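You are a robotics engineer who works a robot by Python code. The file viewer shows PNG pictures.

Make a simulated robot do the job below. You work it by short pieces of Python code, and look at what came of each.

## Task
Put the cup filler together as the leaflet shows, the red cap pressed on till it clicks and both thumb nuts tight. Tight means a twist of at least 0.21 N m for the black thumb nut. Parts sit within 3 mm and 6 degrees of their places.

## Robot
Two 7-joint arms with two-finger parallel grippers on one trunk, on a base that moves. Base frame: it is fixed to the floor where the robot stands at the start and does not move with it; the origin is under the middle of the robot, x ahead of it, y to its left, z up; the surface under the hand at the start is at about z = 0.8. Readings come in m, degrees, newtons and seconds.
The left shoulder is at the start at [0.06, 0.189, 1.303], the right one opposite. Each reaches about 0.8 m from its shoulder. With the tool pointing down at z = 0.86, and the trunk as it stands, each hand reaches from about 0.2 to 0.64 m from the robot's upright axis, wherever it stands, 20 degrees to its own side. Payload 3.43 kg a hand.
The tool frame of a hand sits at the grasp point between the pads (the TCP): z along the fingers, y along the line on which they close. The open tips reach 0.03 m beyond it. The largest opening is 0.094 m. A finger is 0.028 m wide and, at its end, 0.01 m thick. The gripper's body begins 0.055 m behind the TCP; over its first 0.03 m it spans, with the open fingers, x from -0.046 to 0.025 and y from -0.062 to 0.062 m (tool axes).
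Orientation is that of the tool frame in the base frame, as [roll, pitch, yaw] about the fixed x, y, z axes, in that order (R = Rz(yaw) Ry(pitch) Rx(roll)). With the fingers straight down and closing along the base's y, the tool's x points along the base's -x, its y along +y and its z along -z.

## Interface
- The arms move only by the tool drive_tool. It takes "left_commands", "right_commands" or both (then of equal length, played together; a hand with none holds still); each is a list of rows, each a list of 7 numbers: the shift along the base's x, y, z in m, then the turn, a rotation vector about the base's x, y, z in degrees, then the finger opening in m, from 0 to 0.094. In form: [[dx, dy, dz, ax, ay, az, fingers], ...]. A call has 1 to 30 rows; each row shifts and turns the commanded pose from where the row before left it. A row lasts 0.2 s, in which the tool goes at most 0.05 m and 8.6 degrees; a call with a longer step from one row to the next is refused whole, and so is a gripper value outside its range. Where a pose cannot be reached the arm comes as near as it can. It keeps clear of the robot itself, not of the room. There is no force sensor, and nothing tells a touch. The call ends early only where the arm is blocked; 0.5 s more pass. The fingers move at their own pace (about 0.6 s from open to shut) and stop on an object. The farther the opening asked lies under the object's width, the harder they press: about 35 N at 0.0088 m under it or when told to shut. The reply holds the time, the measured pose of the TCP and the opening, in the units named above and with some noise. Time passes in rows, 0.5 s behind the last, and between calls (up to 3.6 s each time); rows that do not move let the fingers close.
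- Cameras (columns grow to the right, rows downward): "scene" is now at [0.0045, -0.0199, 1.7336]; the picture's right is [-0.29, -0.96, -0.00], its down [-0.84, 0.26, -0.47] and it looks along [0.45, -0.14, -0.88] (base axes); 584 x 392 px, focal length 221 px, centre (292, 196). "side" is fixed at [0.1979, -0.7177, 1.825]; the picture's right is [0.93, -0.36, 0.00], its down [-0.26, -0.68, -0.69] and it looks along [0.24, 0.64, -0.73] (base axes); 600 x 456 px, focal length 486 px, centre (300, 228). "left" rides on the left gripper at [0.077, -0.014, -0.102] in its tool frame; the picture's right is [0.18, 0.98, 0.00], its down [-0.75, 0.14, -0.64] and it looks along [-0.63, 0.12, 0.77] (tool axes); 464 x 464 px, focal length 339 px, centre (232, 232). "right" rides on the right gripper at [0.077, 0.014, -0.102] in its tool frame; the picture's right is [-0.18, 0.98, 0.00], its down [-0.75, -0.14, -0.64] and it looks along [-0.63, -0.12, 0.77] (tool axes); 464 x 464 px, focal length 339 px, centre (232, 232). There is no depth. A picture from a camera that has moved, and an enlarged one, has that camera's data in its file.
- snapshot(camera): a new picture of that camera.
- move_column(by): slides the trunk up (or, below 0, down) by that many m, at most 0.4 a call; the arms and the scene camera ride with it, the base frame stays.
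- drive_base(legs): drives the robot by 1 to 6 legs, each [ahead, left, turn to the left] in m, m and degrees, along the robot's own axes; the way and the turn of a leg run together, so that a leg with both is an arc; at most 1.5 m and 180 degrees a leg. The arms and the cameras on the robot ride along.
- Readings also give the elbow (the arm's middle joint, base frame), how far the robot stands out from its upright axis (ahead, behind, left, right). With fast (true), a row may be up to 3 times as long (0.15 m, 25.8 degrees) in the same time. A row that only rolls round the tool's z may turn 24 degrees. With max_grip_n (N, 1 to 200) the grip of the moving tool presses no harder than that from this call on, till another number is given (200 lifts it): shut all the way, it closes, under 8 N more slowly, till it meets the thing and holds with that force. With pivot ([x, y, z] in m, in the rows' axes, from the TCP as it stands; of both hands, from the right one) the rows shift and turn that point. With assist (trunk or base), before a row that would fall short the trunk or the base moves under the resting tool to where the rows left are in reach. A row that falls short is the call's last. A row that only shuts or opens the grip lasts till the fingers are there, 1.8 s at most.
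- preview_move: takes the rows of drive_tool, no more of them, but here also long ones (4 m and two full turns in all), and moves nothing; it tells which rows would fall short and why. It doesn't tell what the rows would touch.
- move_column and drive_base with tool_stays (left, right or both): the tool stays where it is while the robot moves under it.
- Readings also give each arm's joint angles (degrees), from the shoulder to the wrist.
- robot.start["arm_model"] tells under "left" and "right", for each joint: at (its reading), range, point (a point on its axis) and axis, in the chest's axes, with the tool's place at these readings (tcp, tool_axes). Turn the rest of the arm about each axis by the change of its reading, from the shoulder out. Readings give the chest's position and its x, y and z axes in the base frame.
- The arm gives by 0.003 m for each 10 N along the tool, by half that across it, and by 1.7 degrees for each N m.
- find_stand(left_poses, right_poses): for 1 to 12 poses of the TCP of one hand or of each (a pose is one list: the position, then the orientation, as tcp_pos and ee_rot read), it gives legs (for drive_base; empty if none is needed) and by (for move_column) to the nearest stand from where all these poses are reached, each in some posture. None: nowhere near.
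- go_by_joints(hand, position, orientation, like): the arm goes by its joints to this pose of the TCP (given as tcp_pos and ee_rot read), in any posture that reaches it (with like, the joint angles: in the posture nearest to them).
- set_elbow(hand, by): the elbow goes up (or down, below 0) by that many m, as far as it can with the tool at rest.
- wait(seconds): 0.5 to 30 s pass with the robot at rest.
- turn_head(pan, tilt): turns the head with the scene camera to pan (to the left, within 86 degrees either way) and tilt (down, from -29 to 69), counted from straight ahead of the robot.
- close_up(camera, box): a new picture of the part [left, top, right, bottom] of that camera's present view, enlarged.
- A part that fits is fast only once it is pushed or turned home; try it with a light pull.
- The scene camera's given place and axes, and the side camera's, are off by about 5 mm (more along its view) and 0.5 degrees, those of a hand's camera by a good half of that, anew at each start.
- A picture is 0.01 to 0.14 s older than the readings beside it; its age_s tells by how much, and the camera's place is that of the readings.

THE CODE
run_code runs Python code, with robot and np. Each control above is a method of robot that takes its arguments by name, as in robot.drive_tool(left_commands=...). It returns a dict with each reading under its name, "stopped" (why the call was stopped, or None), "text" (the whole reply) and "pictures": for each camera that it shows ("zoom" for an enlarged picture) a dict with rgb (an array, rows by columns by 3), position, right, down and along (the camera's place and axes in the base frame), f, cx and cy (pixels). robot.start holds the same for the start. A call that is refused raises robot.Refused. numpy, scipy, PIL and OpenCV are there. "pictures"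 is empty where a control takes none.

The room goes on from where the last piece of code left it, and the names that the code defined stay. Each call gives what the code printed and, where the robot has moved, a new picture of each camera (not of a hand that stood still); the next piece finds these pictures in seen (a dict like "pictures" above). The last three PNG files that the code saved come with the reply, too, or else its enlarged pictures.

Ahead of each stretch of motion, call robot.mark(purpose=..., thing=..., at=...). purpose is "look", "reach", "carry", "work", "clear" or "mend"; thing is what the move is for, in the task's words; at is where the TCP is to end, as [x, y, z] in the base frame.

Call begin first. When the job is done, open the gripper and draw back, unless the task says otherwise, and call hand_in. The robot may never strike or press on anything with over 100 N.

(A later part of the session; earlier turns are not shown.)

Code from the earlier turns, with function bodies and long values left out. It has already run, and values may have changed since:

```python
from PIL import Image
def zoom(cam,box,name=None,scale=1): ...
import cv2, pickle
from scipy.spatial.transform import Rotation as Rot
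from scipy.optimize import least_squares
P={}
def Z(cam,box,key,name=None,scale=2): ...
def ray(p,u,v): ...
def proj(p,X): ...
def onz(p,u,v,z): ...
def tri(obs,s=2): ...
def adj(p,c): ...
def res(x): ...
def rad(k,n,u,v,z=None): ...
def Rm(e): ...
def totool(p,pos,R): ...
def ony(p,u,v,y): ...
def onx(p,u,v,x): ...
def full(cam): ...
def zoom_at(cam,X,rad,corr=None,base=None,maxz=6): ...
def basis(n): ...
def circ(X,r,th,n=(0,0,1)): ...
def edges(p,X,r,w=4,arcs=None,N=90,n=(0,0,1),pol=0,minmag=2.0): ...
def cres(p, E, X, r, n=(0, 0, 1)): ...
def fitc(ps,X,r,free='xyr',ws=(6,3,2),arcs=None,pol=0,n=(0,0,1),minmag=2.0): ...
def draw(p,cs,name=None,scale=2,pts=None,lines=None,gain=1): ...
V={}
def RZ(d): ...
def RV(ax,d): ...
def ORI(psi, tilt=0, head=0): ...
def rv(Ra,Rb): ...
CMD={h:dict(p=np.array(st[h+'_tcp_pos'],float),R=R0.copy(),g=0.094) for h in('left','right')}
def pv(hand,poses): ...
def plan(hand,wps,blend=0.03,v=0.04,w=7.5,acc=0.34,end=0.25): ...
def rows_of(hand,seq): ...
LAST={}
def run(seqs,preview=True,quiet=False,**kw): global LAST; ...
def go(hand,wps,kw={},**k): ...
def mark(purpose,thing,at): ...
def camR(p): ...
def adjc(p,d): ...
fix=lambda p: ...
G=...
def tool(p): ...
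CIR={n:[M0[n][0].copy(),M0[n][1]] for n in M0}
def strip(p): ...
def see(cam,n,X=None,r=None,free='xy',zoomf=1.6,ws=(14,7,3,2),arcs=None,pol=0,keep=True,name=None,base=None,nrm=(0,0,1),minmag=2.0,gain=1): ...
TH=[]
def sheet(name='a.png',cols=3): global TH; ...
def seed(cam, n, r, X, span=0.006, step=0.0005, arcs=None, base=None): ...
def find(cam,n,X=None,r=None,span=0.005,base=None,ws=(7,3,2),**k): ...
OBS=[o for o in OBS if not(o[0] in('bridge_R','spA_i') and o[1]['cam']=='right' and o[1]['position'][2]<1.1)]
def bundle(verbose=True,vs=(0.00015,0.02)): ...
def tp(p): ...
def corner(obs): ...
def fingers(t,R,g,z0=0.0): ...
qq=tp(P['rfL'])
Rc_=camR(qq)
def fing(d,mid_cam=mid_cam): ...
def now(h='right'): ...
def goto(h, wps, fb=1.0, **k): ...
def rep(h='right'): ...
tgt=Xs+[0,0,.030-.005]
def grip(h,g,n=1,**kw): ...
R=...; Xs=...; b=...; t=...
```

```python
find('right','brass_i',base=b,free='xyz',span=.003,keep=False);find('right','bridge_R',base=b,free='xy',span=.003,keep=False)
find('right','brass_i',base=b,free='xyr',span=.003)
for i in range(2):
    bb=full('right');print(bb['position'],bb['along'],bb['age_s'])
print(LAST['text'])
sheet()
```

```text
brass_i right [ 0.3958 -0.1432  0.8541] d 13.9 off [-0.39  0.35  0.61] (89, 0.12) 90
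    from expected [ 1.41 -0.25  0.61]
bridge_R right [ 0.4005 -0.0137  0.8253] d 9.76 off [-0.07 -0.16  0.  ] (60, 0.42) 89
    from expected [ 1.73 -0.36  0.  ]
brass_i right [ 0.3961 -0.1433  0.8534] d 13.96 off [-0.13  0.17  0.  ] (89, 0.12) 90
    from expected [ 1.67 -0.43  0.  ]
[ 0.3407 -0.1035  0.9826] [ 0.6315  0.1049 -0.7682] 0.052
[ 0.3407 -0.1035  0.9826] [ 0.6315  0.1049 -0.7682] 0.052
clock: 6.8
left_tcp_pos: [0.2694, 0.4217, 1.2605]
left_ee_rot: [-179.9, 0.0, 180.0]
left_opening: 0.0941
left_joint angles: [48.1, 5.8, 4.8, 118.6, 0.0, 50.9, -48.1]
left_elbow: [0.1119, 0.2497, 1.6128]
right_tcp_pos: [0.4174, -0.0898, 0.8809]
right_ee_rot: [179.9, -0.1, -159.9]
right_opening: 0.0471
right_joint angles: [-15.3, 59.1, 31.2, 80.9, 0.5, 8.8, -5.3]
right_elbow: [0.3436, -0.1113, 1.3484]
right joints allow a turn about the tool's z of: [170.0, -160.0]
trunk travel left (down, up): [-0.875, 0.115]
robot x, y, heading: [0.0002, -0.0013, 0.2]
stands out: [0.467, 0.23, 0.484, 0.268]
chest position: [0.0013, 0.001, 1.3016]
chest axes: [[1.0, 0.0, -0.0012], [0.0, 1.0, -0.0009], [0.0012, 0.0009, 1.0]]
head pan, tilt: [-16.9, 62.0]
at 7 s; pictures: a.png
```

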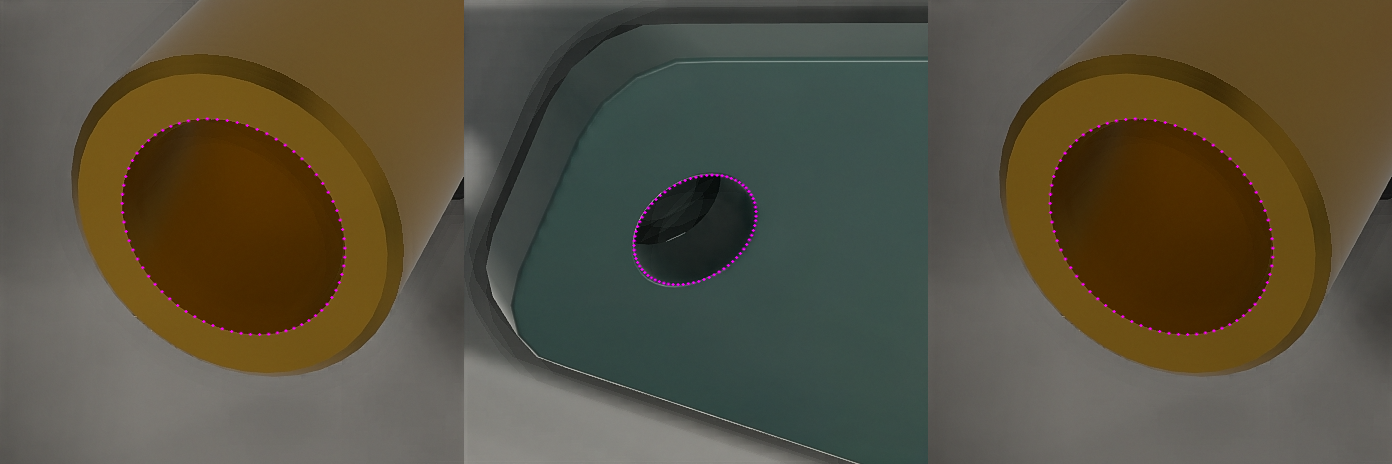

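```python
OFF={'right':np.array([-1.5,-0.1,-0.1])/1000,'left':np.array([0.,0.7,0.5])/1000}
TP={}
_snap=robot.snapshot
def fuse(h,contact=False):
    p=dict(robot.snapshot(camera=h)['pictures'][h]);p['cam']=h
    t1,R1=tool(p); t2=np.array(LAST[h+'_tcp_pos']);R2=Rm(LAST[h+'_ee_rot']); c=CMD[h]
    m=(t1+t2)/2-c['p']; mr=(rv(c['R'],R1)+rv(c['R'],R2))/2
    if contact: e=m;er=mr
    else:
        e=0.55*OFF[h]+0.45*m; OFF[h]=0.7*OFF[h]+0.3*m; er=mr*0.6
    TP[h]=(c['p']+e,Rot.from_rotvec(np.radians(er)).as_matrix()@c['R'])
    print(h,'meas-cmd',np.round(m*1000,2),'(pic',np.round((t1-c['p'])*1000,1),') rot',np.round(mr,2),'est',TP[h][0])
    return TP[h]
def setpose(p):
    h=p['cam']
    if h in TP:
        t,R=TP[h];g,Rg=G[h];p['position']=t+R@g;p['right'],p['down'],p['along']=(R@Rg).T
    return p
def full(cam):
    p=dict(robot.snapshot(camera=cam)['pictures'][cam]); p['cam']=cam; return setpose(p)
_zoom_at=zoom_at
def zoom_at(*a,**k): return setpose(_zoom_at(*a,**k))
_Z=Z
def Z(*a,**k): return setpose(_Z(*a,**k))
def goto(h,wps,contact=False,rel=False,**k):
    e=(CMD[h]['p']-TP[h][0]) if rel else -OFF[h]
    go(h,[(np.array(w[0])+e,)+tuple(w[1:]) for w in wps],**k)
    return fuse(h,contact)
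bundle(False,vs=(.0006,.1))
print(CIR['hole'],CIR['shaft'])
H=CIR['hole'][0]
mark('carry','blue spout',H+[0,0,.03])
goto('right',[([.417,-.090,.96],),([.33,-.14,1.025],ORI(-10)),([H[0],H[1],1.022],ORI(-45)),([H[0],H[1],1.006],)],blend=[.04,.05,.012],v=.04)
```

```text
scene [ 3.48 -1.74 -4.74] [ 0.322 -0.033 -0.165] sd [1.32 1.09 1.38]
side [-0.45 -2.32  4.87] [ 0.214 -0.063  0.19 ] sd [1.63 1.07 1.69]
left [-2.78 -0.67  0.94] [-0.349 -0.255 -0.178] sd [1.04 0.97 0.88]
right [-0.85  0.46 -1.  ] [0.176 0.135 0.155] sd [0.35 0.51 0.51]
[array([ 0.2739, -0.3126,  0.9184]), np.float64(0.025341784633079276)] [array([ 0.3262, -0.3126,  0.9857]), np.float64(0.00504180743616909)]
right t 10.1 cmd [ 0.2754 -0.3125  1.0061] read-cmd mm [-1.3  1.8  0.3] rot [ 0.07 -0.07 -0.  ] open 0.0471 J [30.0, 11.6, 57.5, 107.1, 0.9, 3.7, 14.2]
right meas-cmd [-1.94  1.57  0.25] (pic [-2.6  1.3  0.2] ) rot [-0.04 -0.06 -0.06] est [ 0.2737 -0.3119  1.0062]
at 10 s; pictures: scene, right, side
```

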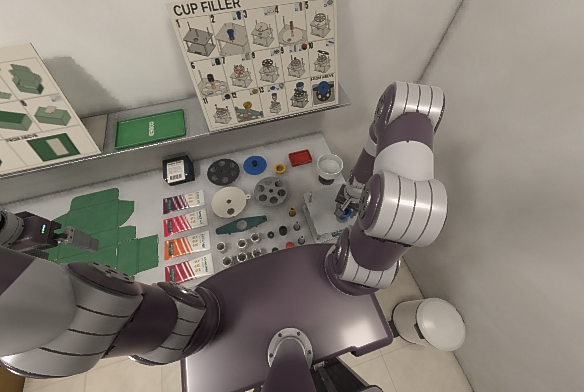

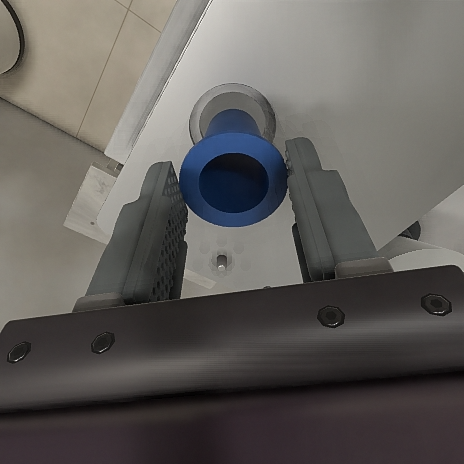

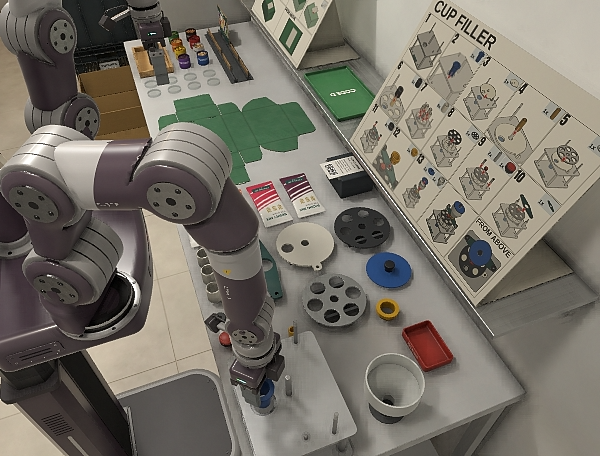

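```python
t,R=TP['right'];b=full('right')
Xs,_=find('right','t',t+R@[-.0005,0,.0255],CIR['blue2_i'][1],base=b,free='xyz',span=.003,keep=False);print('in tool',R.T@(Xs-t)*1000)
Xh,_=find('right','hole',base=b,free='xyr',span=.004,arcs=[(30,240)])
find('right','t',Xh-[0,0,.0045],.0195,base=b,free='zr',span=.0004,arcs=[(60,210)],keep=False)
find('right','t',Xs-[0,0,.0544],.0135,base=b,free='xy',span=.004,arcs=[(70,200)],keep=False)
find('right','pin',[.3263,-.4025,.929],.0028,base=b,free='xyr',span=.003,keep=False)
sheet()
Z('side',[220,350,320,426],'t','b.png')
```

```text
t right [ 0.2743 -0.3122  0.9802] d 31.07 off [ 0.07 -0.16 -0.41] (88, 0.12) 90
    from expected [ 0.27  0.04 -0.41]
in tool [-0.6636  0.2165 25.9141]
hole right [ 0.2743 -0.3125  0.9184] d 50.7 off [0.04 0.11 0.  ] (39, 0.37) 52
    from expected [0.44 0.11 0.  ]
t right [ 0.2743 -0.3125  0.9143] d 39.34 off [0.   0.   0.41] (29, 0.34) 36
    from expected [0.   0.   0.41]
t right [ 0.2737 -0.3119  0.9258] d 27.0 off [ 0.16 -0.08  0.  ] (12, 0.55) 20
    from expected [-0.64  0.32  0.  ]
pin right [ 0.3269 -0.4041  0.929 ] d 5.6 off [ 0.43 -0.18  0.  ] (79, 0.1) 81
    from expected [ 0.63 -1.58  0.  ]
at 10 s; pictures: a.png, b.png
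```

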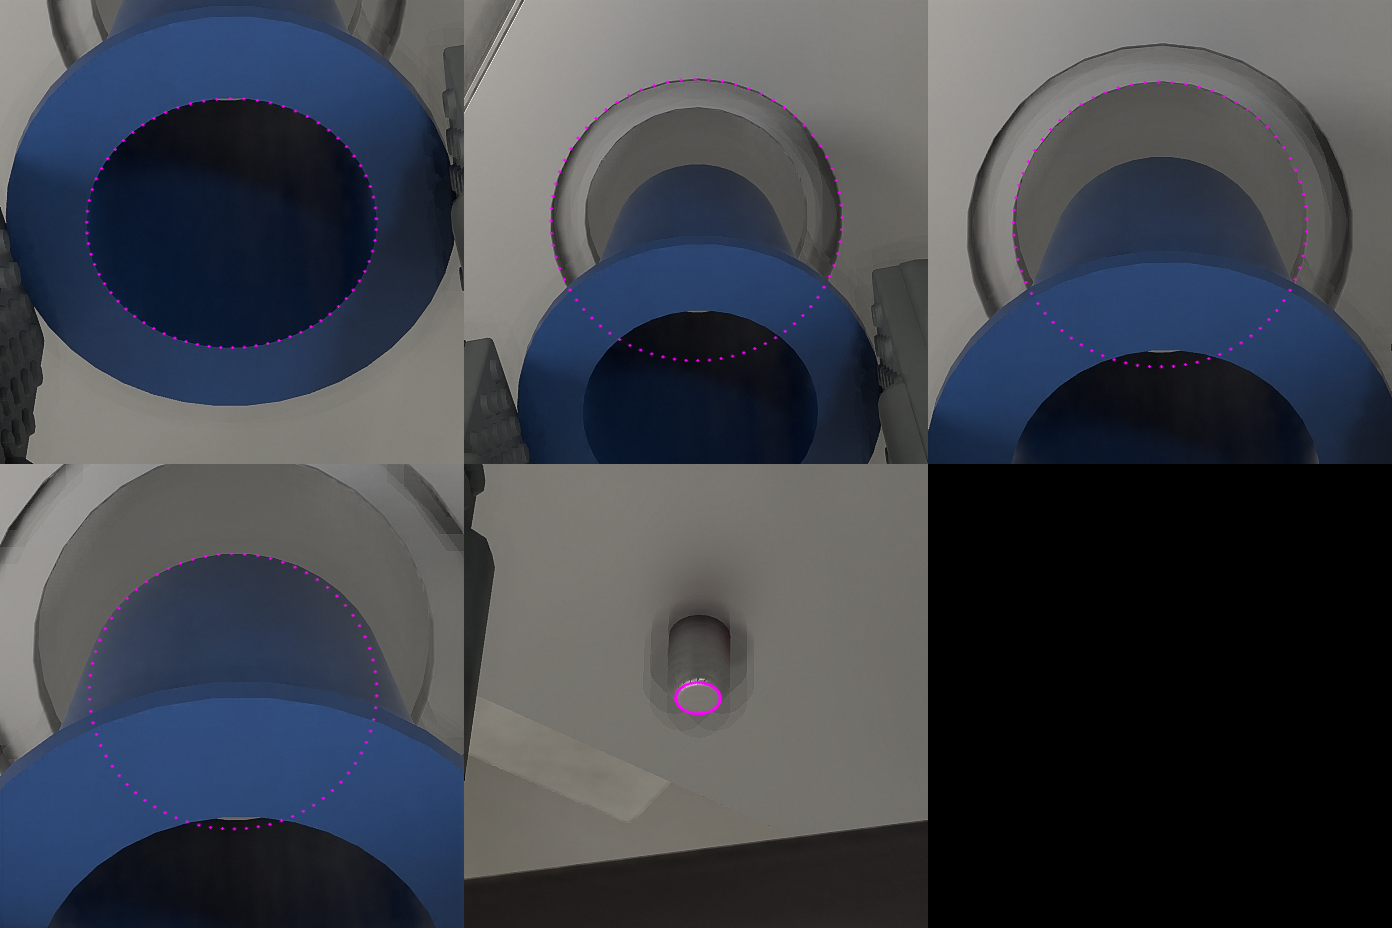

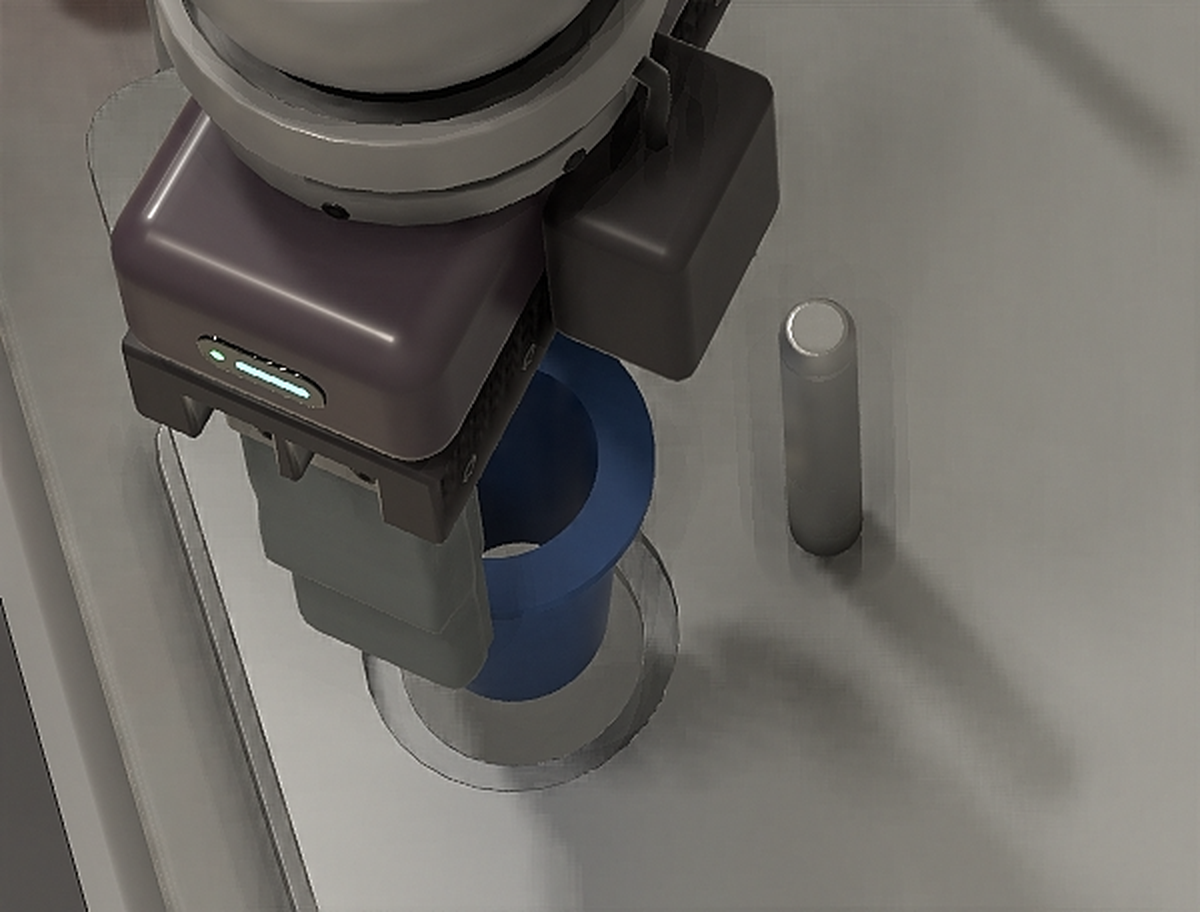

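```python
tgt=np.r_[(t+Xh-Xs)[:2],.9494]
mark('carry','blue spout',tgt)
goto('right',[(tgt,)],rel=True,v=.018)
t,R=TP['right'];b=full('right')
Xs,_=find('right','t',t+R@[-.0005,0,.0259],CIR['blue2_i'][1],base=b,free='xyz',span=.003,keep=False);print('in tool',R.T@(Xs-t)*1000)
Xh,_=find('right','hole',base=b,free='xyr',span=.003,arcs=[(70,200)],keep=False,zoomf=1.25)
print('off',(Xs-Xh)*1000)
sheet()
```

```text
right t 11.8 cmd [ 0.2754 -0.3128  0.9493] read-cmd mm [-2.   1.3 -0. ] rot [ 0.14 -0.14 -0.  ] open 0.0471 J [30.0, 13.0, 75.8, 87.9, 1.0, 3.2, 14.0]
right meas-cmd [-1.7   0.77  0.01] (pic [-1.4  0.2  0.1] ) rot [ 0.04 -0.16 -0.04] est [ 0.2737 -0.3122  0.9493]
t right [ 0.2744 -0.3125  0.9234] d 31.07 off [ 0.07 -0.16 -0.02] (86, 0.12) 90
    from expected [ 0.27  0.04 -0.02]
in tool [-0.6618  0.2167 25.924 ]
hole right [ 0.2744 -0.3123  0.9184] d 50.41 off [-0.06  0.07  0.  ] (31, 0.27) 33
    from expected [0.54 0.27 0.  ]
off [-0.0402 -0.2161  5.0037]
at 12 s; pictures: scene, right, side, a.png
```

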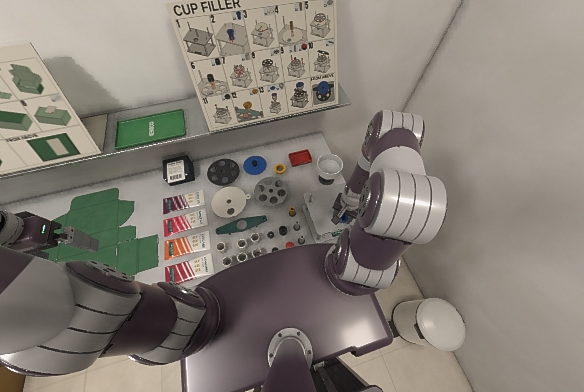

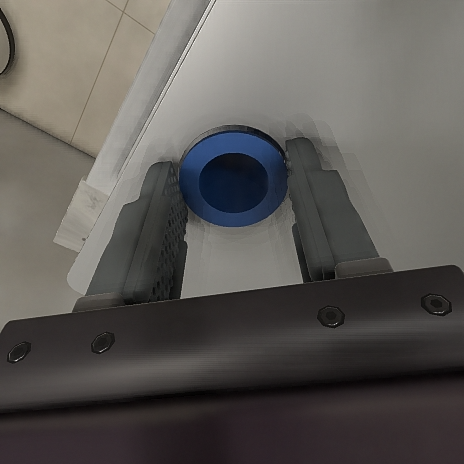

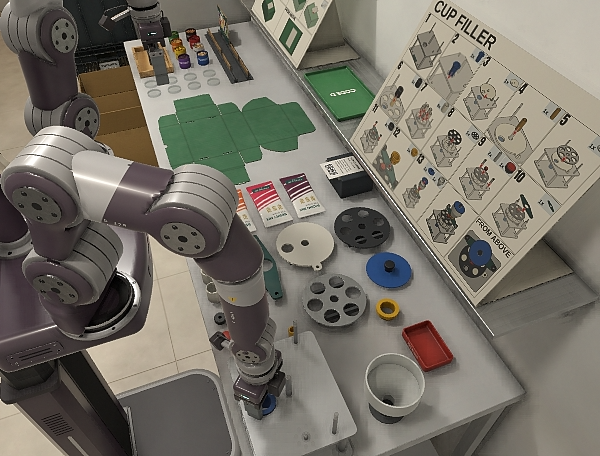

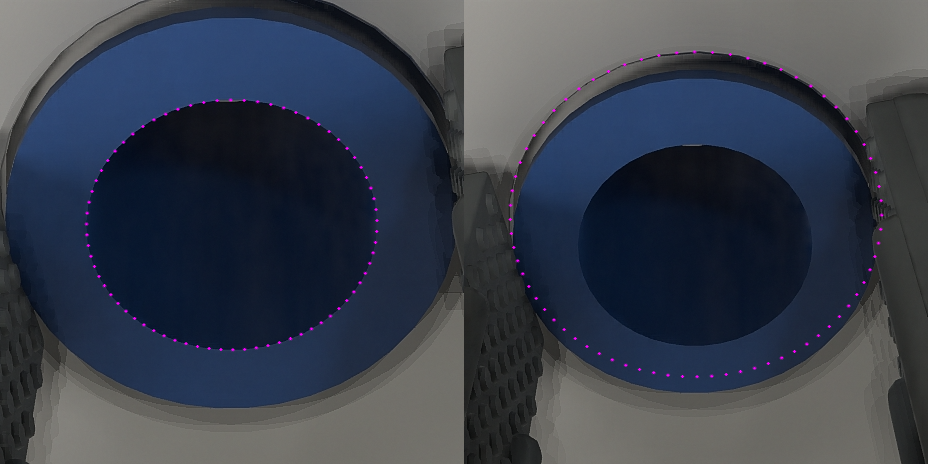

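```python
mark('clear','blue spout',[.274,-.312,1.0])
grip('right',.058)
Wh=CIR['white_h'][0];print(Wh,CIR['white_ci'],CIR['white_e'])
tgt=np.array([Wh[0]-.0178,Wh[1],.876])
mark('reach','white disc',tgt)
goto('right',[([.274,-.312,1.0],None,.058),([.30,-.17,1.005],ORI(-60),.045),(tgt+[0,0,.06],ORI(-90),.0256),(tgt,)],blend=[.03,.05,.04])
```

```text
right t 12.4 cmd [ 0.2754 -0.3128  0.9493] read-cmd mm [-1.8  0.8 -0.1] rot [ 0.07 -0.07 -0.  ] open 0.0579 J [30.1, 13.2, 75.7, 87.8, 0.7, 3.2, 14.3]
[0.4775 0.1222 0.8228] [array([0.53  , 0.1224, 0.8228]), np.float64(0.011265944178073455)] [array([0.5302, 0.0315, 0.8228]), np.float64(0.004790220090305186)]
right t 16.3 cmd [0.4613 0.1217 0.876 ] read-cmd mm [-1.7  1.7  1.3] rot [-0.2  0.2 -0.2] open 0.0255 J [-38.0, 77.1, 29.1, 31.2, 0.0, 42.6, 128.1]
right meas-cmd [-1.55  1.84  0.58] (pic [-1.4  2.  -0.1] ) rot [-0.18  0.14 -0.16] est [0.4597 0.1228 0.8763]
at 16 s; pictures: scene, right, side
```

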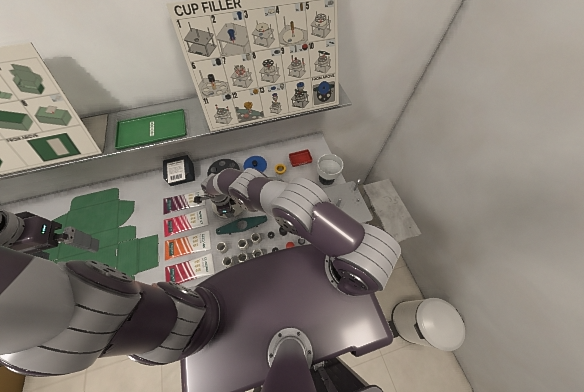

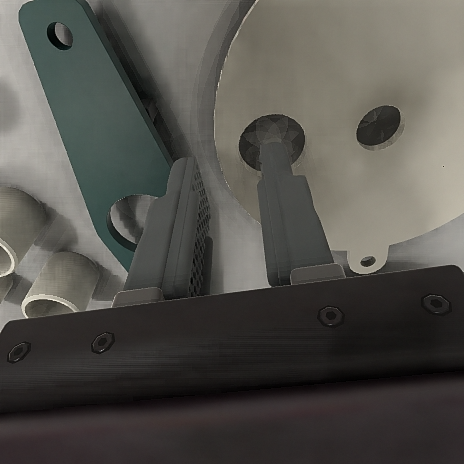

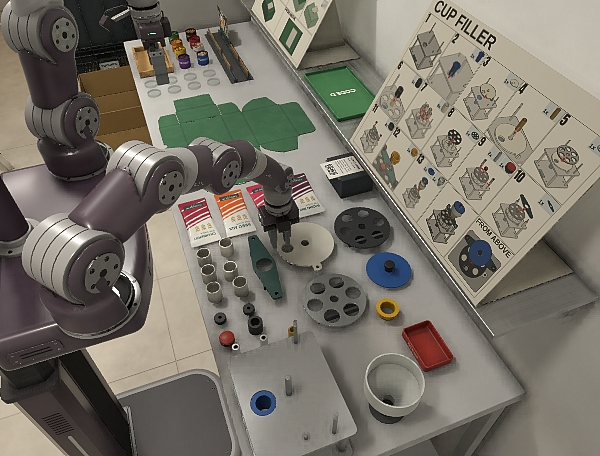

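```python
b=full('right');t,R=TP['right']
Xh,rh=find('right','white_h',base=b,free='xyr',span=.003,arcs=[(330,210)],pol=1)
Xc,rc=find('right','white_ci',base=b,free='xyr',span=.002,arcs=[(10,170)])
find('right','t',Xc-[0,0,.006],rc,base=b,free='z',span=.0004,arcs=[(210,290)],keep=False,ws=(14,6,3))
Xe,_=find('right','white_e',base=b,free='xy',span=.003,arcs=[(10,180)])
find('right','white',Xc,.0795,base=b,free='r',span=.0004,arcs=[(130,210)],keep=False,zoomf=1.1)
find('right','bridge_L',base=b,free='xyr',span=.003)
find('side','t',[.274,-.3125,.918],.0155,free='xy',span=.002,keep=False)
see('side','t',[.274,-.3125,.9184],.02535,free='xy',keep=False,ws=(3,2),zoomf=1.1)
sheet()
draw(fix(Z('right',[200,70,420,290],'t')),[(Xc,rc),(Xh,rh),(Xe,.0048)],'b.png')
Z('side',[240,385,290,423],'t','c.png',1)
```

```text
white_h right [0.4798 0.1226 0.8228] d 33.93 off [ 0.08 -0.63  0.  ] (41, 0.32) 51
    from expected [2.28 0.37 0.  ]
white_ci right [0.5316 0.1228 0.8228] d 22.37 off [-0.06 -0.06  0.  ] (34, 0.17) 38
    from expected [1.54 0.34 0.  ]
t right [0.532  0.1224 0.8166] d 22.37 off [ 0.    0.   -0.19] (16, 0.39) 19
    from expected [ 0.4  -0.4  -0.19]
white_e right [0.5317 0.0321 0.8228] d 9.58 off [0.12 0.02 0.  ] (43, 0.19) 43
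    from expected [1.52 0.62 0.  ]
white right [0.5312 0.1232 0.8228] d 158.81 off [0. 0. 0.] (14, 0.56) 19
    from expected [-0.4  0.4  0. ]
bridge_L right [0.4015 0.1873 0.8248] d 10.0 off [-0.17  0.04  0.  ] (60, 0.36) 84
    from expected [1.63 0.24 0.  ]
t side [ 0.274 -0.313  0.918] d 31.0 off [ 0.01 -0.14  0.  ] (89, 0.11) 90
    from expected [ 0.01 -0.54  0.  ]
t side [ 0.2739 -0.3127  0.9184] d 50.7 off [-0.1  -0.23  0.  ] (88, 0.15) 90
at 16 s; pictures: a.png, b.png, c.png
```

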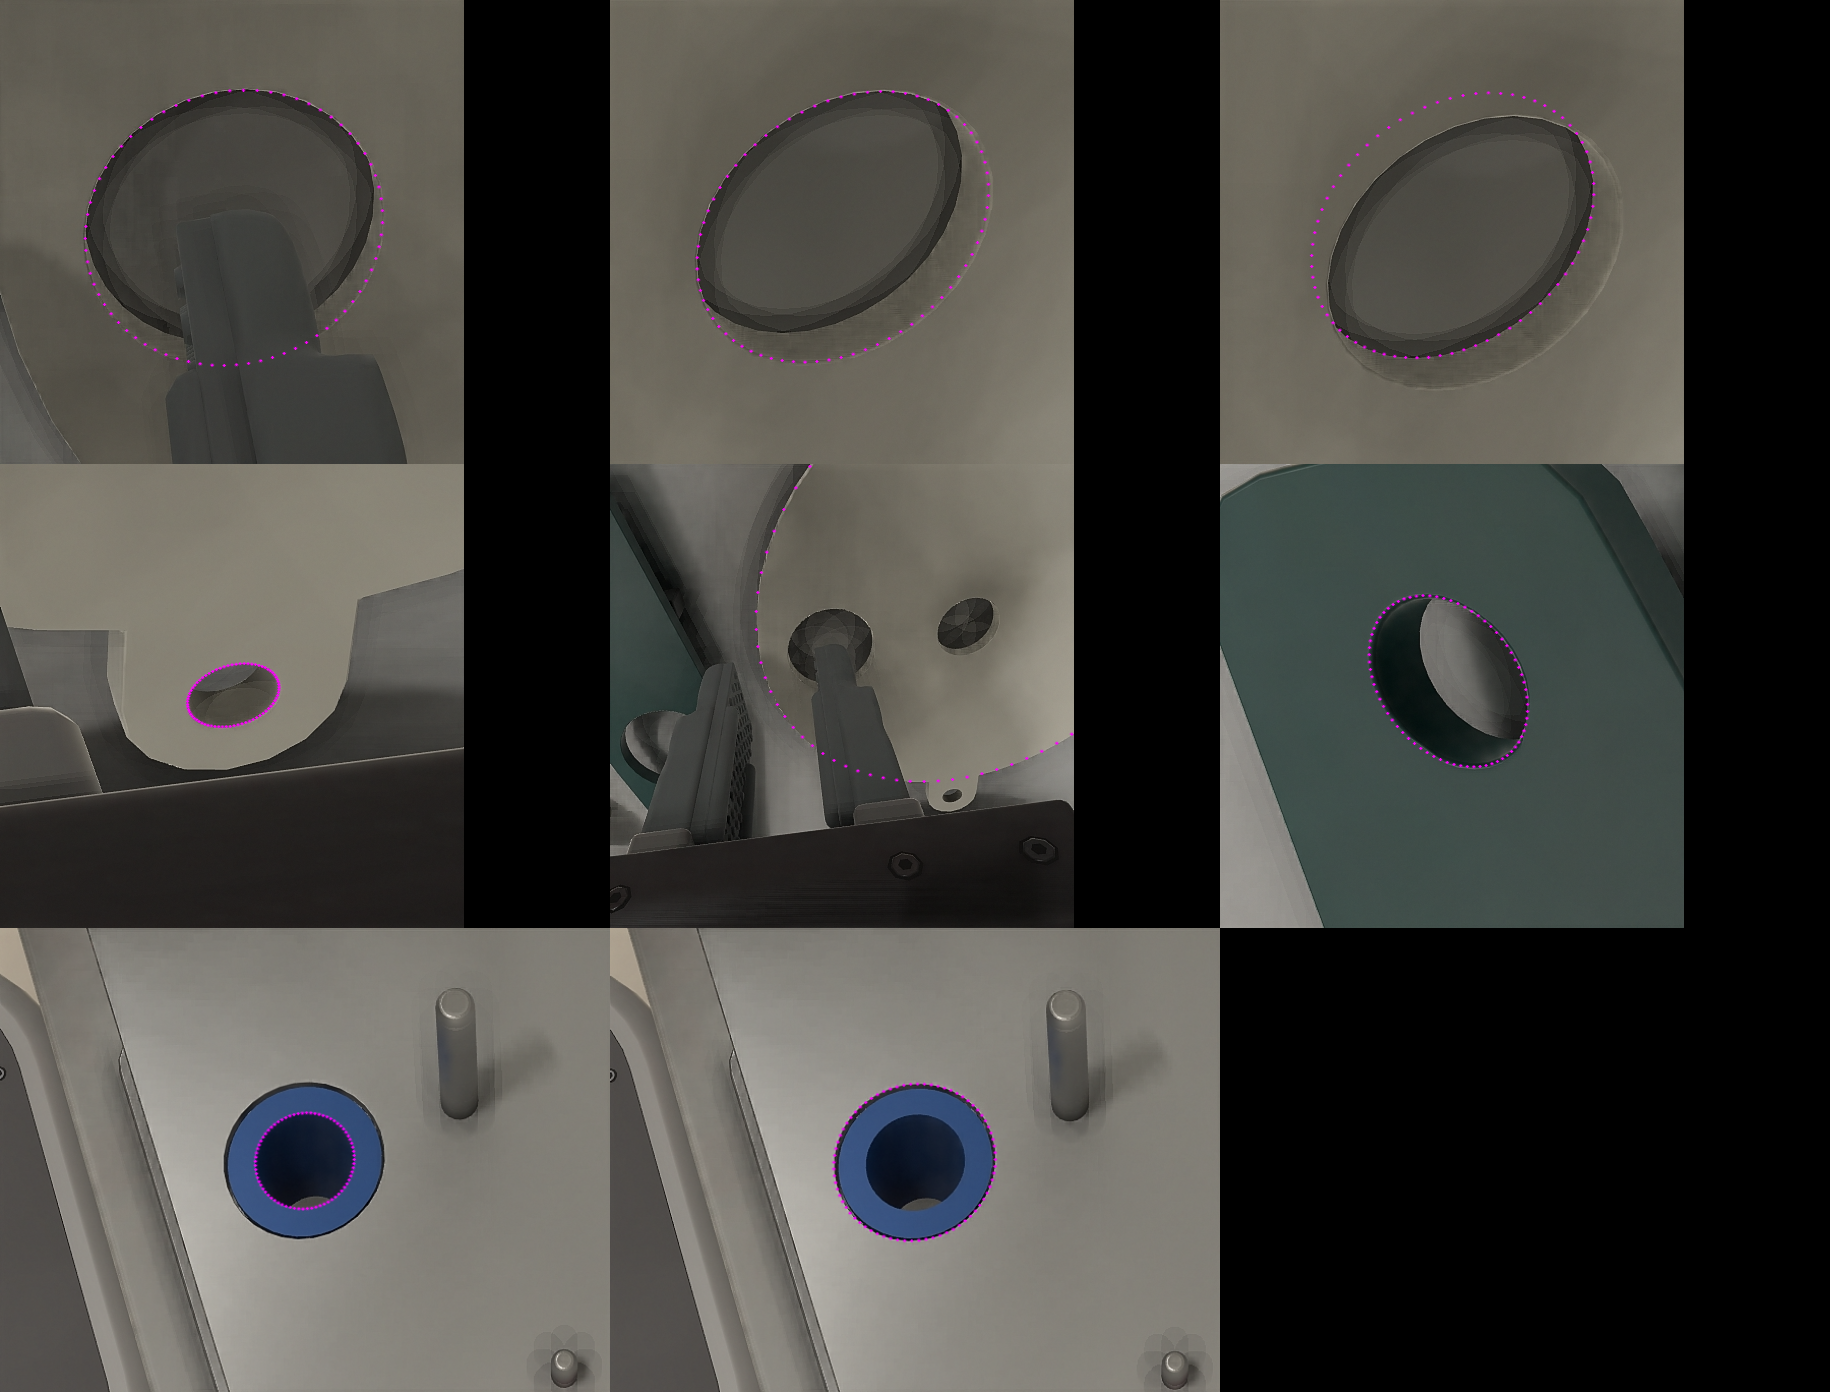

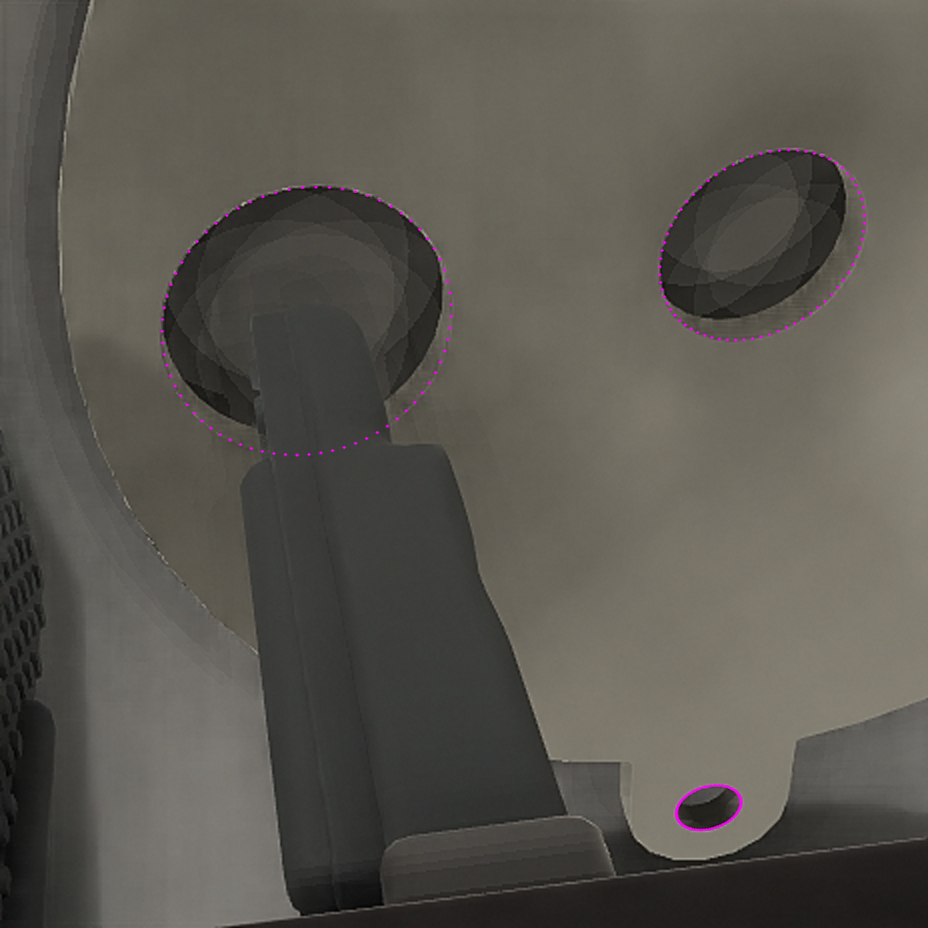

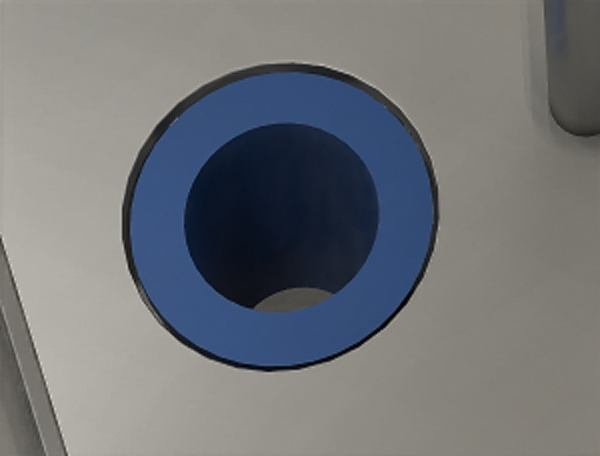

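```python
tgt=np.array([.4609,.1227,.8455])
mark('reach','white disc',tgt)
goto('right',[(tgt,)],rel=True,v=.014)
grip('right',0.0,max_grip_n=200)
mark('carry','white disc',[.256,-.3126,.948])
goto('right',[(tgt+[0,0,.03],)],rel=True,v=.014)
Z('side',[250,205,350,281],'t','a.png')
```

```text
right t 17.8 cmd [0.4625 0.1216 0.8452] read-cmd mm [-1.3  1.9 -0.4] rot [-0.2  0.2 -0.2] open 0.0255 J [-37.9, 86.3, 23.8, 26.2, 0.0, 43.7, 128.0]
right meas-cmd [-0.67  1.29 -0.39] (pic [-0.   0.7 -0.3] ) rot [-0.23  0.15 -0.16] est [0.4613 0.1227 0.8452]
right t 18.3 cmd [0.4625 0.1216 0.8452] read-cmd mm [-1.6  2.1 -0.5] rot [-0.2  0.2 -0.1] open 0.0167 J [-37.9, 86.5, 23.6, 26.1, -0.1, 43.9, 128.2]
right t 19.9 cmd [0.4621 0.1216 0.8756] read-cmd mm [-2.1 -0.4  0. ] rot [-0.1  0.3 -0.1] open 0.0169 J [-37.8, 77.2, 28.8, 31.6, 0.1, 42.6, 127.9]
right meas-cmd [-2.15  0.31 -0.5 ] (pic [-2.2  1.  -1. ] ) rot [-0.19  0.3  -0.15] est [0.4604 0.1223 0.8754]
at 20 s; pictures: scene, right, side, a.png
```

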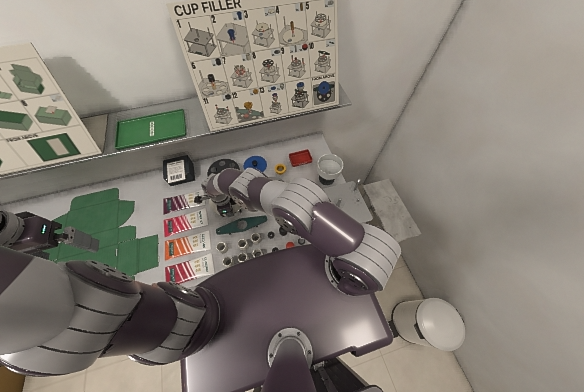

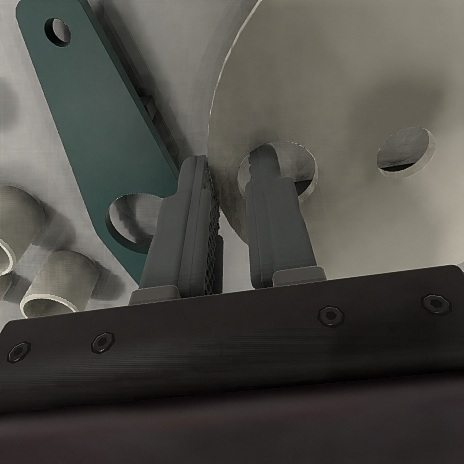

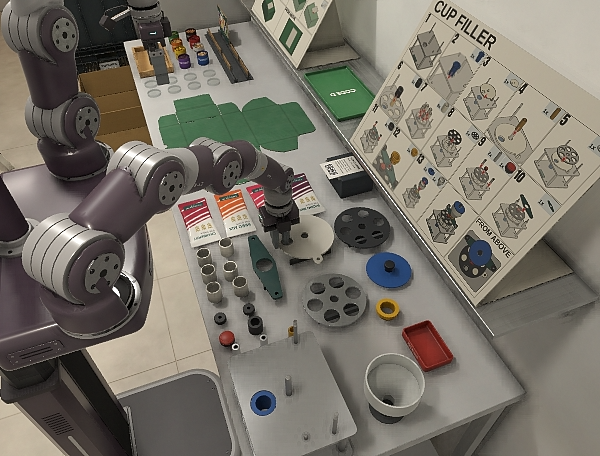

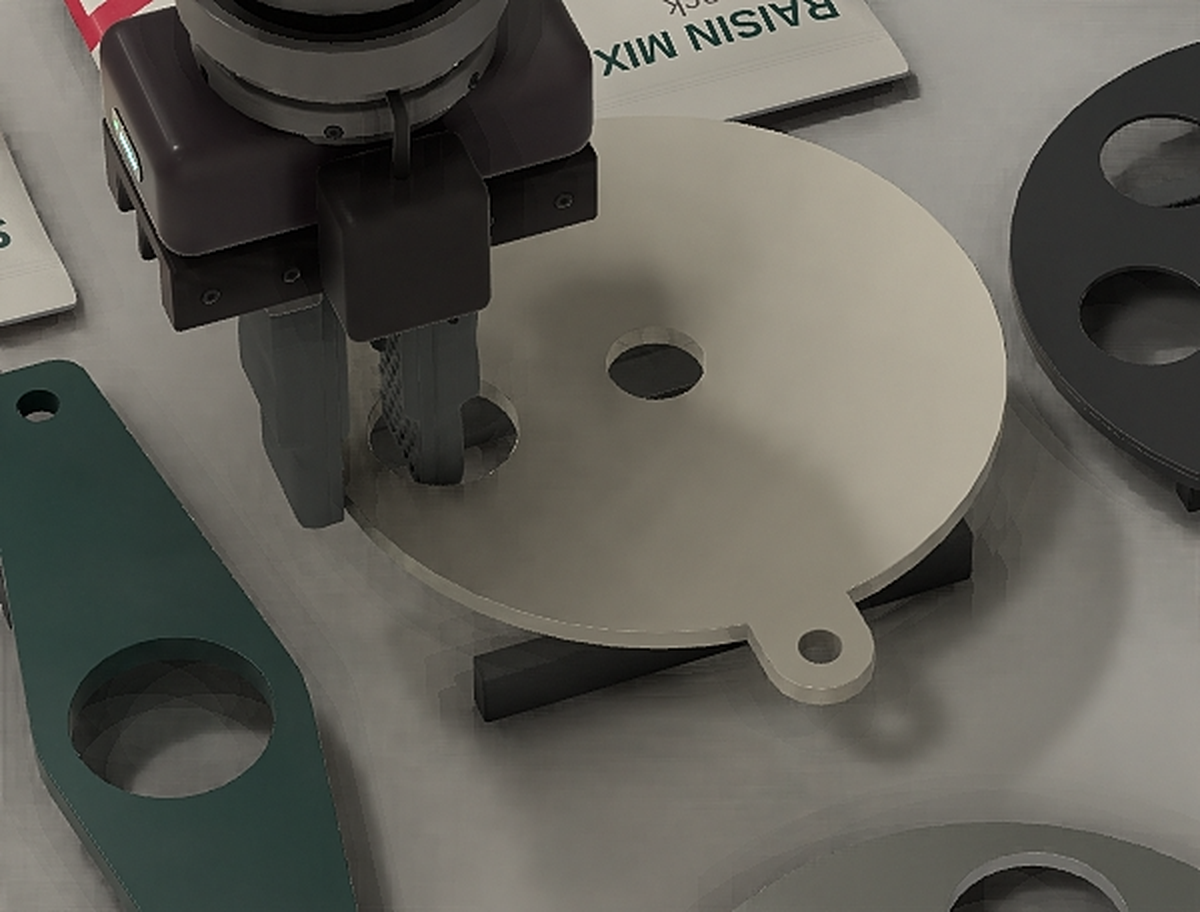

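```python
def fitbody(items,X,R,free='xyzabc',ws=(8,4,2.5,2),show=True,maxz=6,prior=None):
    # items: (cam, centre in body, radius, arcs (world angles), pol)
    X=np.array(X,float);idx=['xyzabc'.index(c) for c in free];bs={c:full(c) for c in {i[0] for i in items}}
    ps=[fix(zoom_at(it[0],X+R@np.array(it[1]),max(it[2]*1.25,it[2]+.005),fix,bs[it[0]],maxz=maxz)) for it in items]
    v=np.zeros(6)
    def pose(v): return X+v[:3]/1000,Rot.from_rotvec(np.radians(v[3:])).as_matrix()@R
    for w in ws:
        Xc,Rc=pose(v)
        Es=[edges(p,Xc+Rc@np.array(it[1]),it[2],w,it[3] if len(it)>3 else None,n=Rc[:,2],pol=it[4] if len(it)>4 else 0,N=120) for p,it in zip(ps,items)]
        def parts(x):
            u=v.copy();u[idx]=x;Xc,Rc=pose(u)
            return [cres(p,E,Xc+Rc@np.array(it[1]),it[2],Rc[:,2]) for p,E,it in zip(ps,Es,items)]
        s=least_squares(lambda x:np.concatenate(parts(x)+[x*0.02]),v[idx],loss='cauchy',f_scale=max(.5,w/5)); v[idx]=s.x
    Xc,Rc=pose(v)
    print('pose',Xc,'rot',np.round(rv(np.eye(3),Rc),2),'change',np.round(v,2),[(int((abs(a)<.8).sum()),len(a)) for a in parts(s.x)])
    if show:
        for p,it in zip(ps,items): TH.append(draw(p,[(Xc+Rc@np.array(it[1]),it[2],Rc[:,2])],None,1))
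    return Xc,Rc
t,R=TP['right']
WH=dict(c=([0,0,0],.0113),h=([-.052,0,0],.017),e=([0,-.0908,0],.0048),o=([0,0,0],.0795))
Xw,Rw=fitbody([('right',)+WH['c']+([(0,180)],),('right',)+WH['h']+([(20,110)],),('right',)+WH['o']+([(110,175)],),('right',[0,0,-.0062],.0113,[(200,280)])],[.531,.1225,.8525],np.eye(3),ws=(20,12,6,3,2),maxz=3)
print('in tool',R.T@(Xw-t)*1000)
Xw2,Rw2=fitbody([('side',)+WH['c']+([(170,350)],),('side',)+WH['e']+([(160,360)],),('side',)+WH['o']+([(340,100)],),('scene',)+WH['o']+([(30,100)],)],Xw,Rw,ws=(8,4,2))
sheet()
```

```text
pose [0.5315 0.125  0.8529] rot [-0.71  0.38  1.82] change [ 0.52  2.52  0.4  -0.71  0.38  1.82] [(39, 56), (20, 30), (10, 11), (11, 19)]
in tool [ 2.8541 71.19   22.2272]
pose [0.5294 0.1242 0.8521] rot [0.32 0.13 1.86] change [-2.14 -0.85 -0.75  1.03 -0.23  0.04] [(51, 56), (67, 67), (32, 33), (8, 14)]
at 20 s; pictures: none, as the robot has not moved
```

View /workdir/runs/start0/a.png

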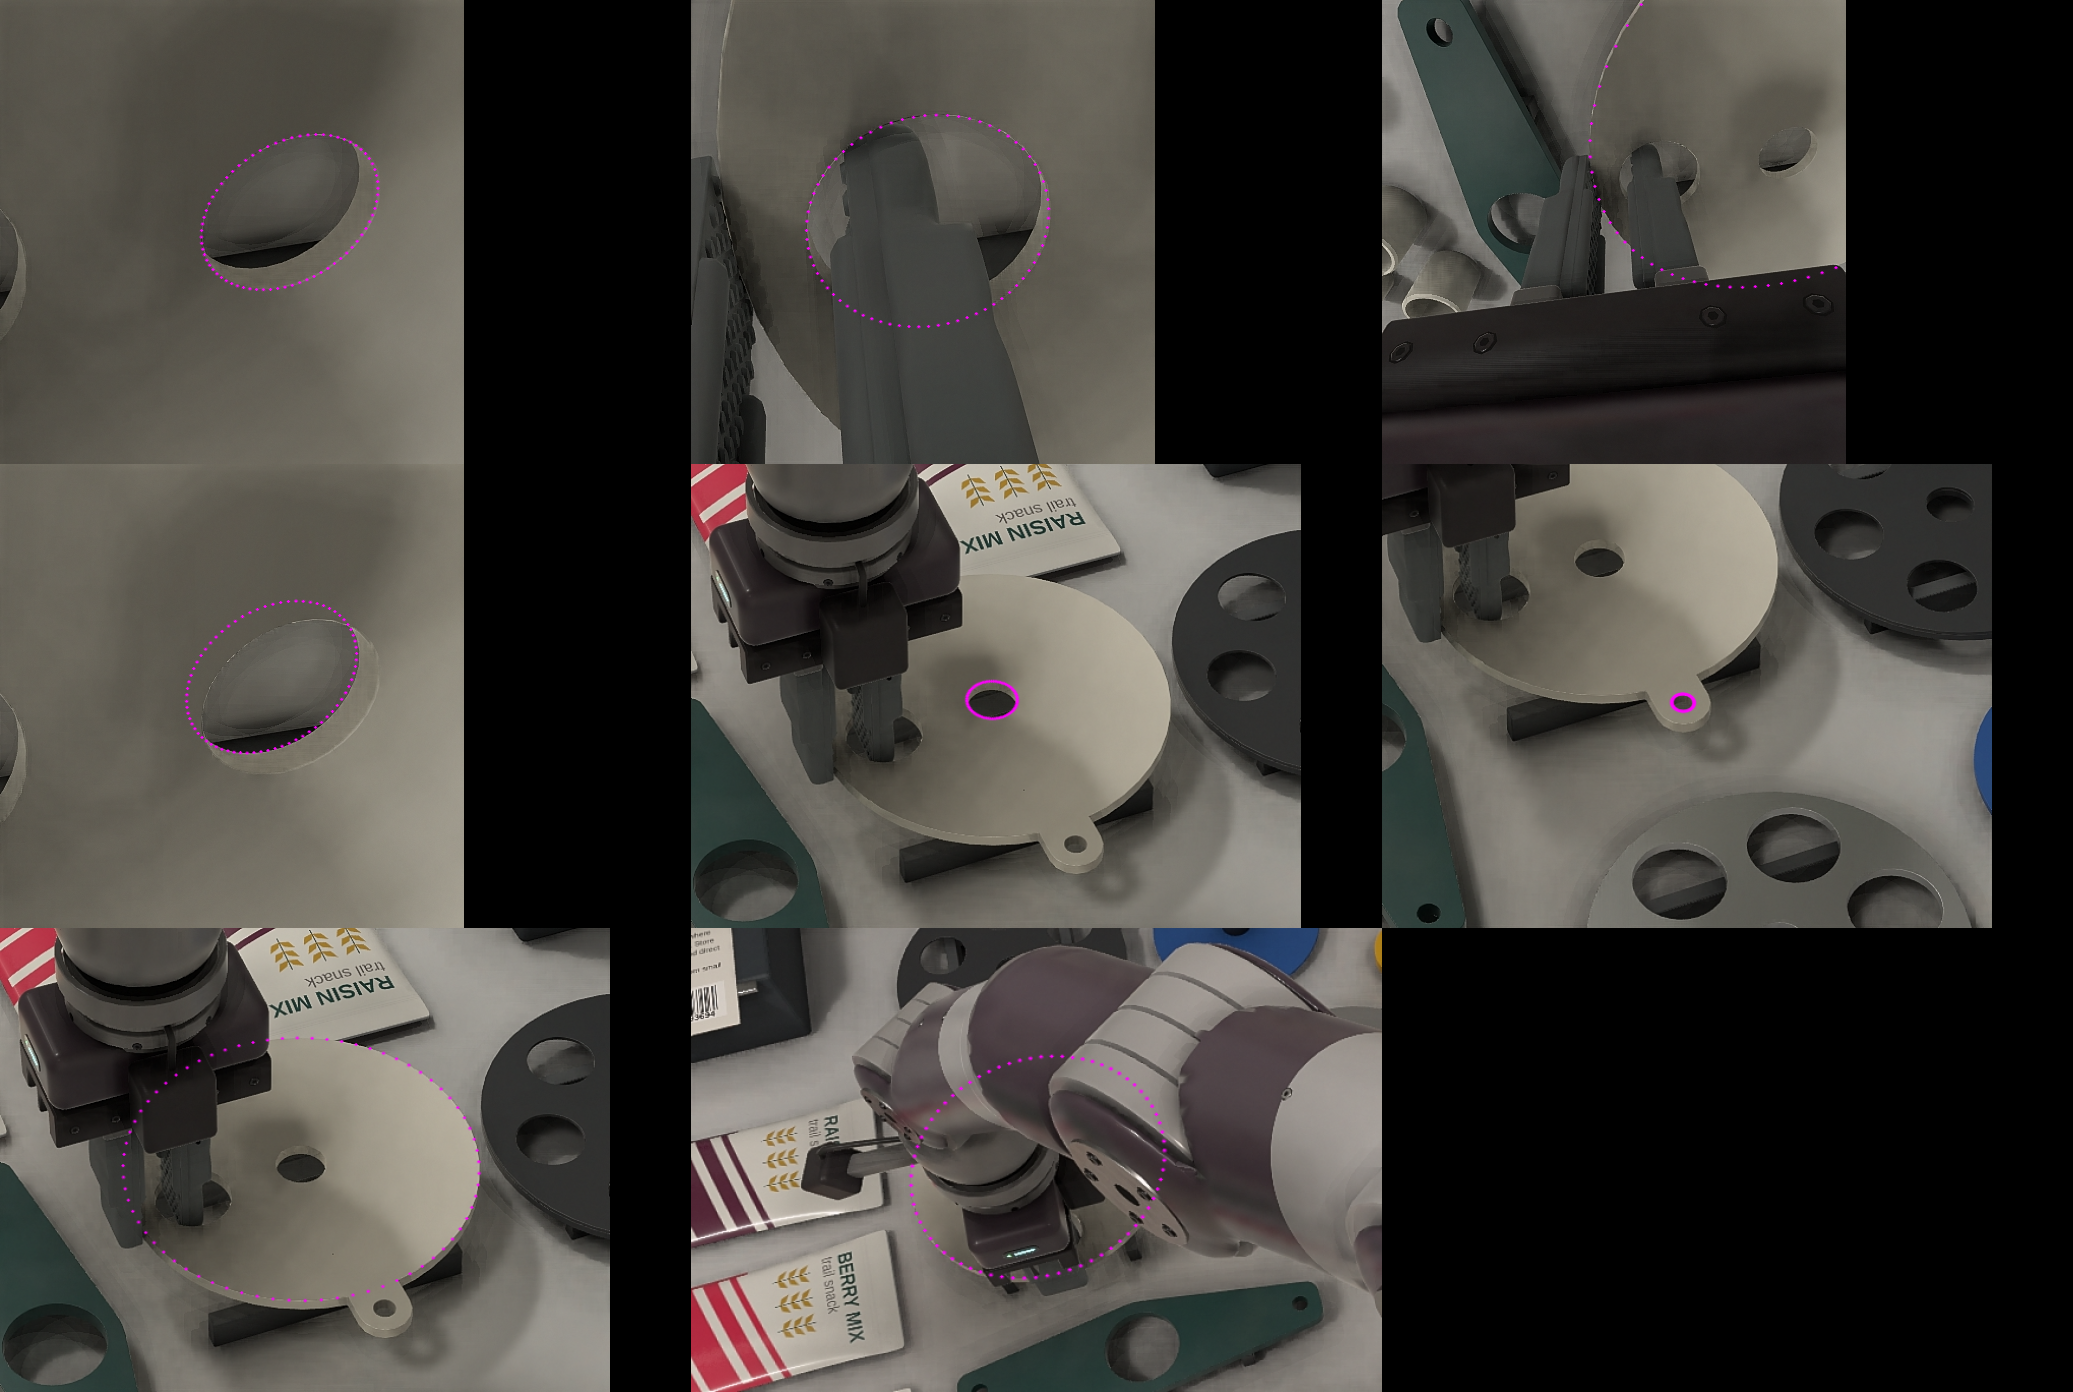

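```python
def sheet(name='a.png',cols=3,S_=400):
    global TH
    ims=[]
    for t_ in TH:
        h,w=t_.shape[:2];m=min(h,w);ims.append(cv2.resize(t_[(h-m)//2:(h+m)//2,(w-m)//2:(w+m)//2],(S_,S_),interpolation=cv2.INTER_AREA))
    TH=[]
    if not ims: return
    cols=min(cols,len(ims)); rows=(len(ims)+cols-1)//cols
    S=np.zeros((rows*S_,cols*S_,3),np.uint8)
    for k,i in enumerate(ims): S[(k//cols)*S_:(k//cols+1)*S_,(k%cols)*S_:(k%cols+1)*S_]=i
    Image.fromarray(S).save(name)
for p in V['pin']:
    X,r,Es,q=fitc([fix(p)],[.3265,-.4035,.9295],.0028,'xy',ws=(5,3,2,1.5))
    if q[0]>=30: OBS.append(('pin',strip(p),Es[0]))
CIR['pin']=[np.array([.3265,-.4035,.9295]),.0028]
bundle(False,vs=(.0006,.1))
for n in('shaft','pin','hole','postL','postR'): print(n,CIR[n])
Sh=CIR['shaft'][0];d=CIR['pin'][0]-Sh;yaw_t=np.degrees(np.arctan2(d[0],-d[1]));print('yaw of frame',yaw_t,np.hypot(*d[:2]))
inh=R.T@(Xw-t)
Rt=ORI(-90-1.85+yaw_t)
tgt=np.r_[Sh[:2],Sh[2]+.0062+.006]-Rt@inh
goto('right',[([.455,.11,.97],),([.37,-.06,1.052],Rt),(np.r_[tgt[:2],1.052],),(tgt,)],blend=[.05,.06,.015],v=.035)
```

```text
scene [ 2.91 -2.69 -4.93] [ 0.292  0.009 -0.081] sd [1.16 1.02 1.2 ]
side [-0.56 -2.15  4.28] [ 0.219 -0.011  0.279] sd [1.29 1.01 1.42]
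left [-3.24  0.34  1.36] [-0.313 -0.276 -0.086] sd [0.98 0.85 0.83]
right [-1.05  0.74 -0.74] [0.202 0.12  0.252] sd [0.31 0.46 0.47]
shaft [array([ 0.3264, -0.3128,  0.9855]), np.float64(0.005043322879658306)]
pin [array([ 0.326 , -0.4036,  0.9298]), np.float64(0.002780029440905626)]
hole [array([ 0.274 , -0.3128,  0.9183]), np.float64(0.025351077331752042)]
postL [array([ 0.378 , -0.2128,  1.0007]), np.float64(0.0029590458502348808)]
postR [array([ 0.378 , -0.4128,  1.0006]), np.float64(0.002961353998337236)]
yaw of frame -0.22897862576587402 0.09079537569268527
right t 25.0 cmd [ 0.2567 -0.3139  1.0201] read-cmd mm [-1.4  2.6 -1. ] rot [-0.2   0.11  0.18] open 0.0168 J [32.0, 2.6, 63.9, 107.2, -2.2, 6.3, 62.1]
right meas-cmd [-1.11  2.17 -0.63] (pic [-0.8  1.7 -0.2] ) rot [-0.28  0.18  0.13] est [ 0.2554 -0.3125  1.0198]
at 25 s; pictures: scene, right, side
```

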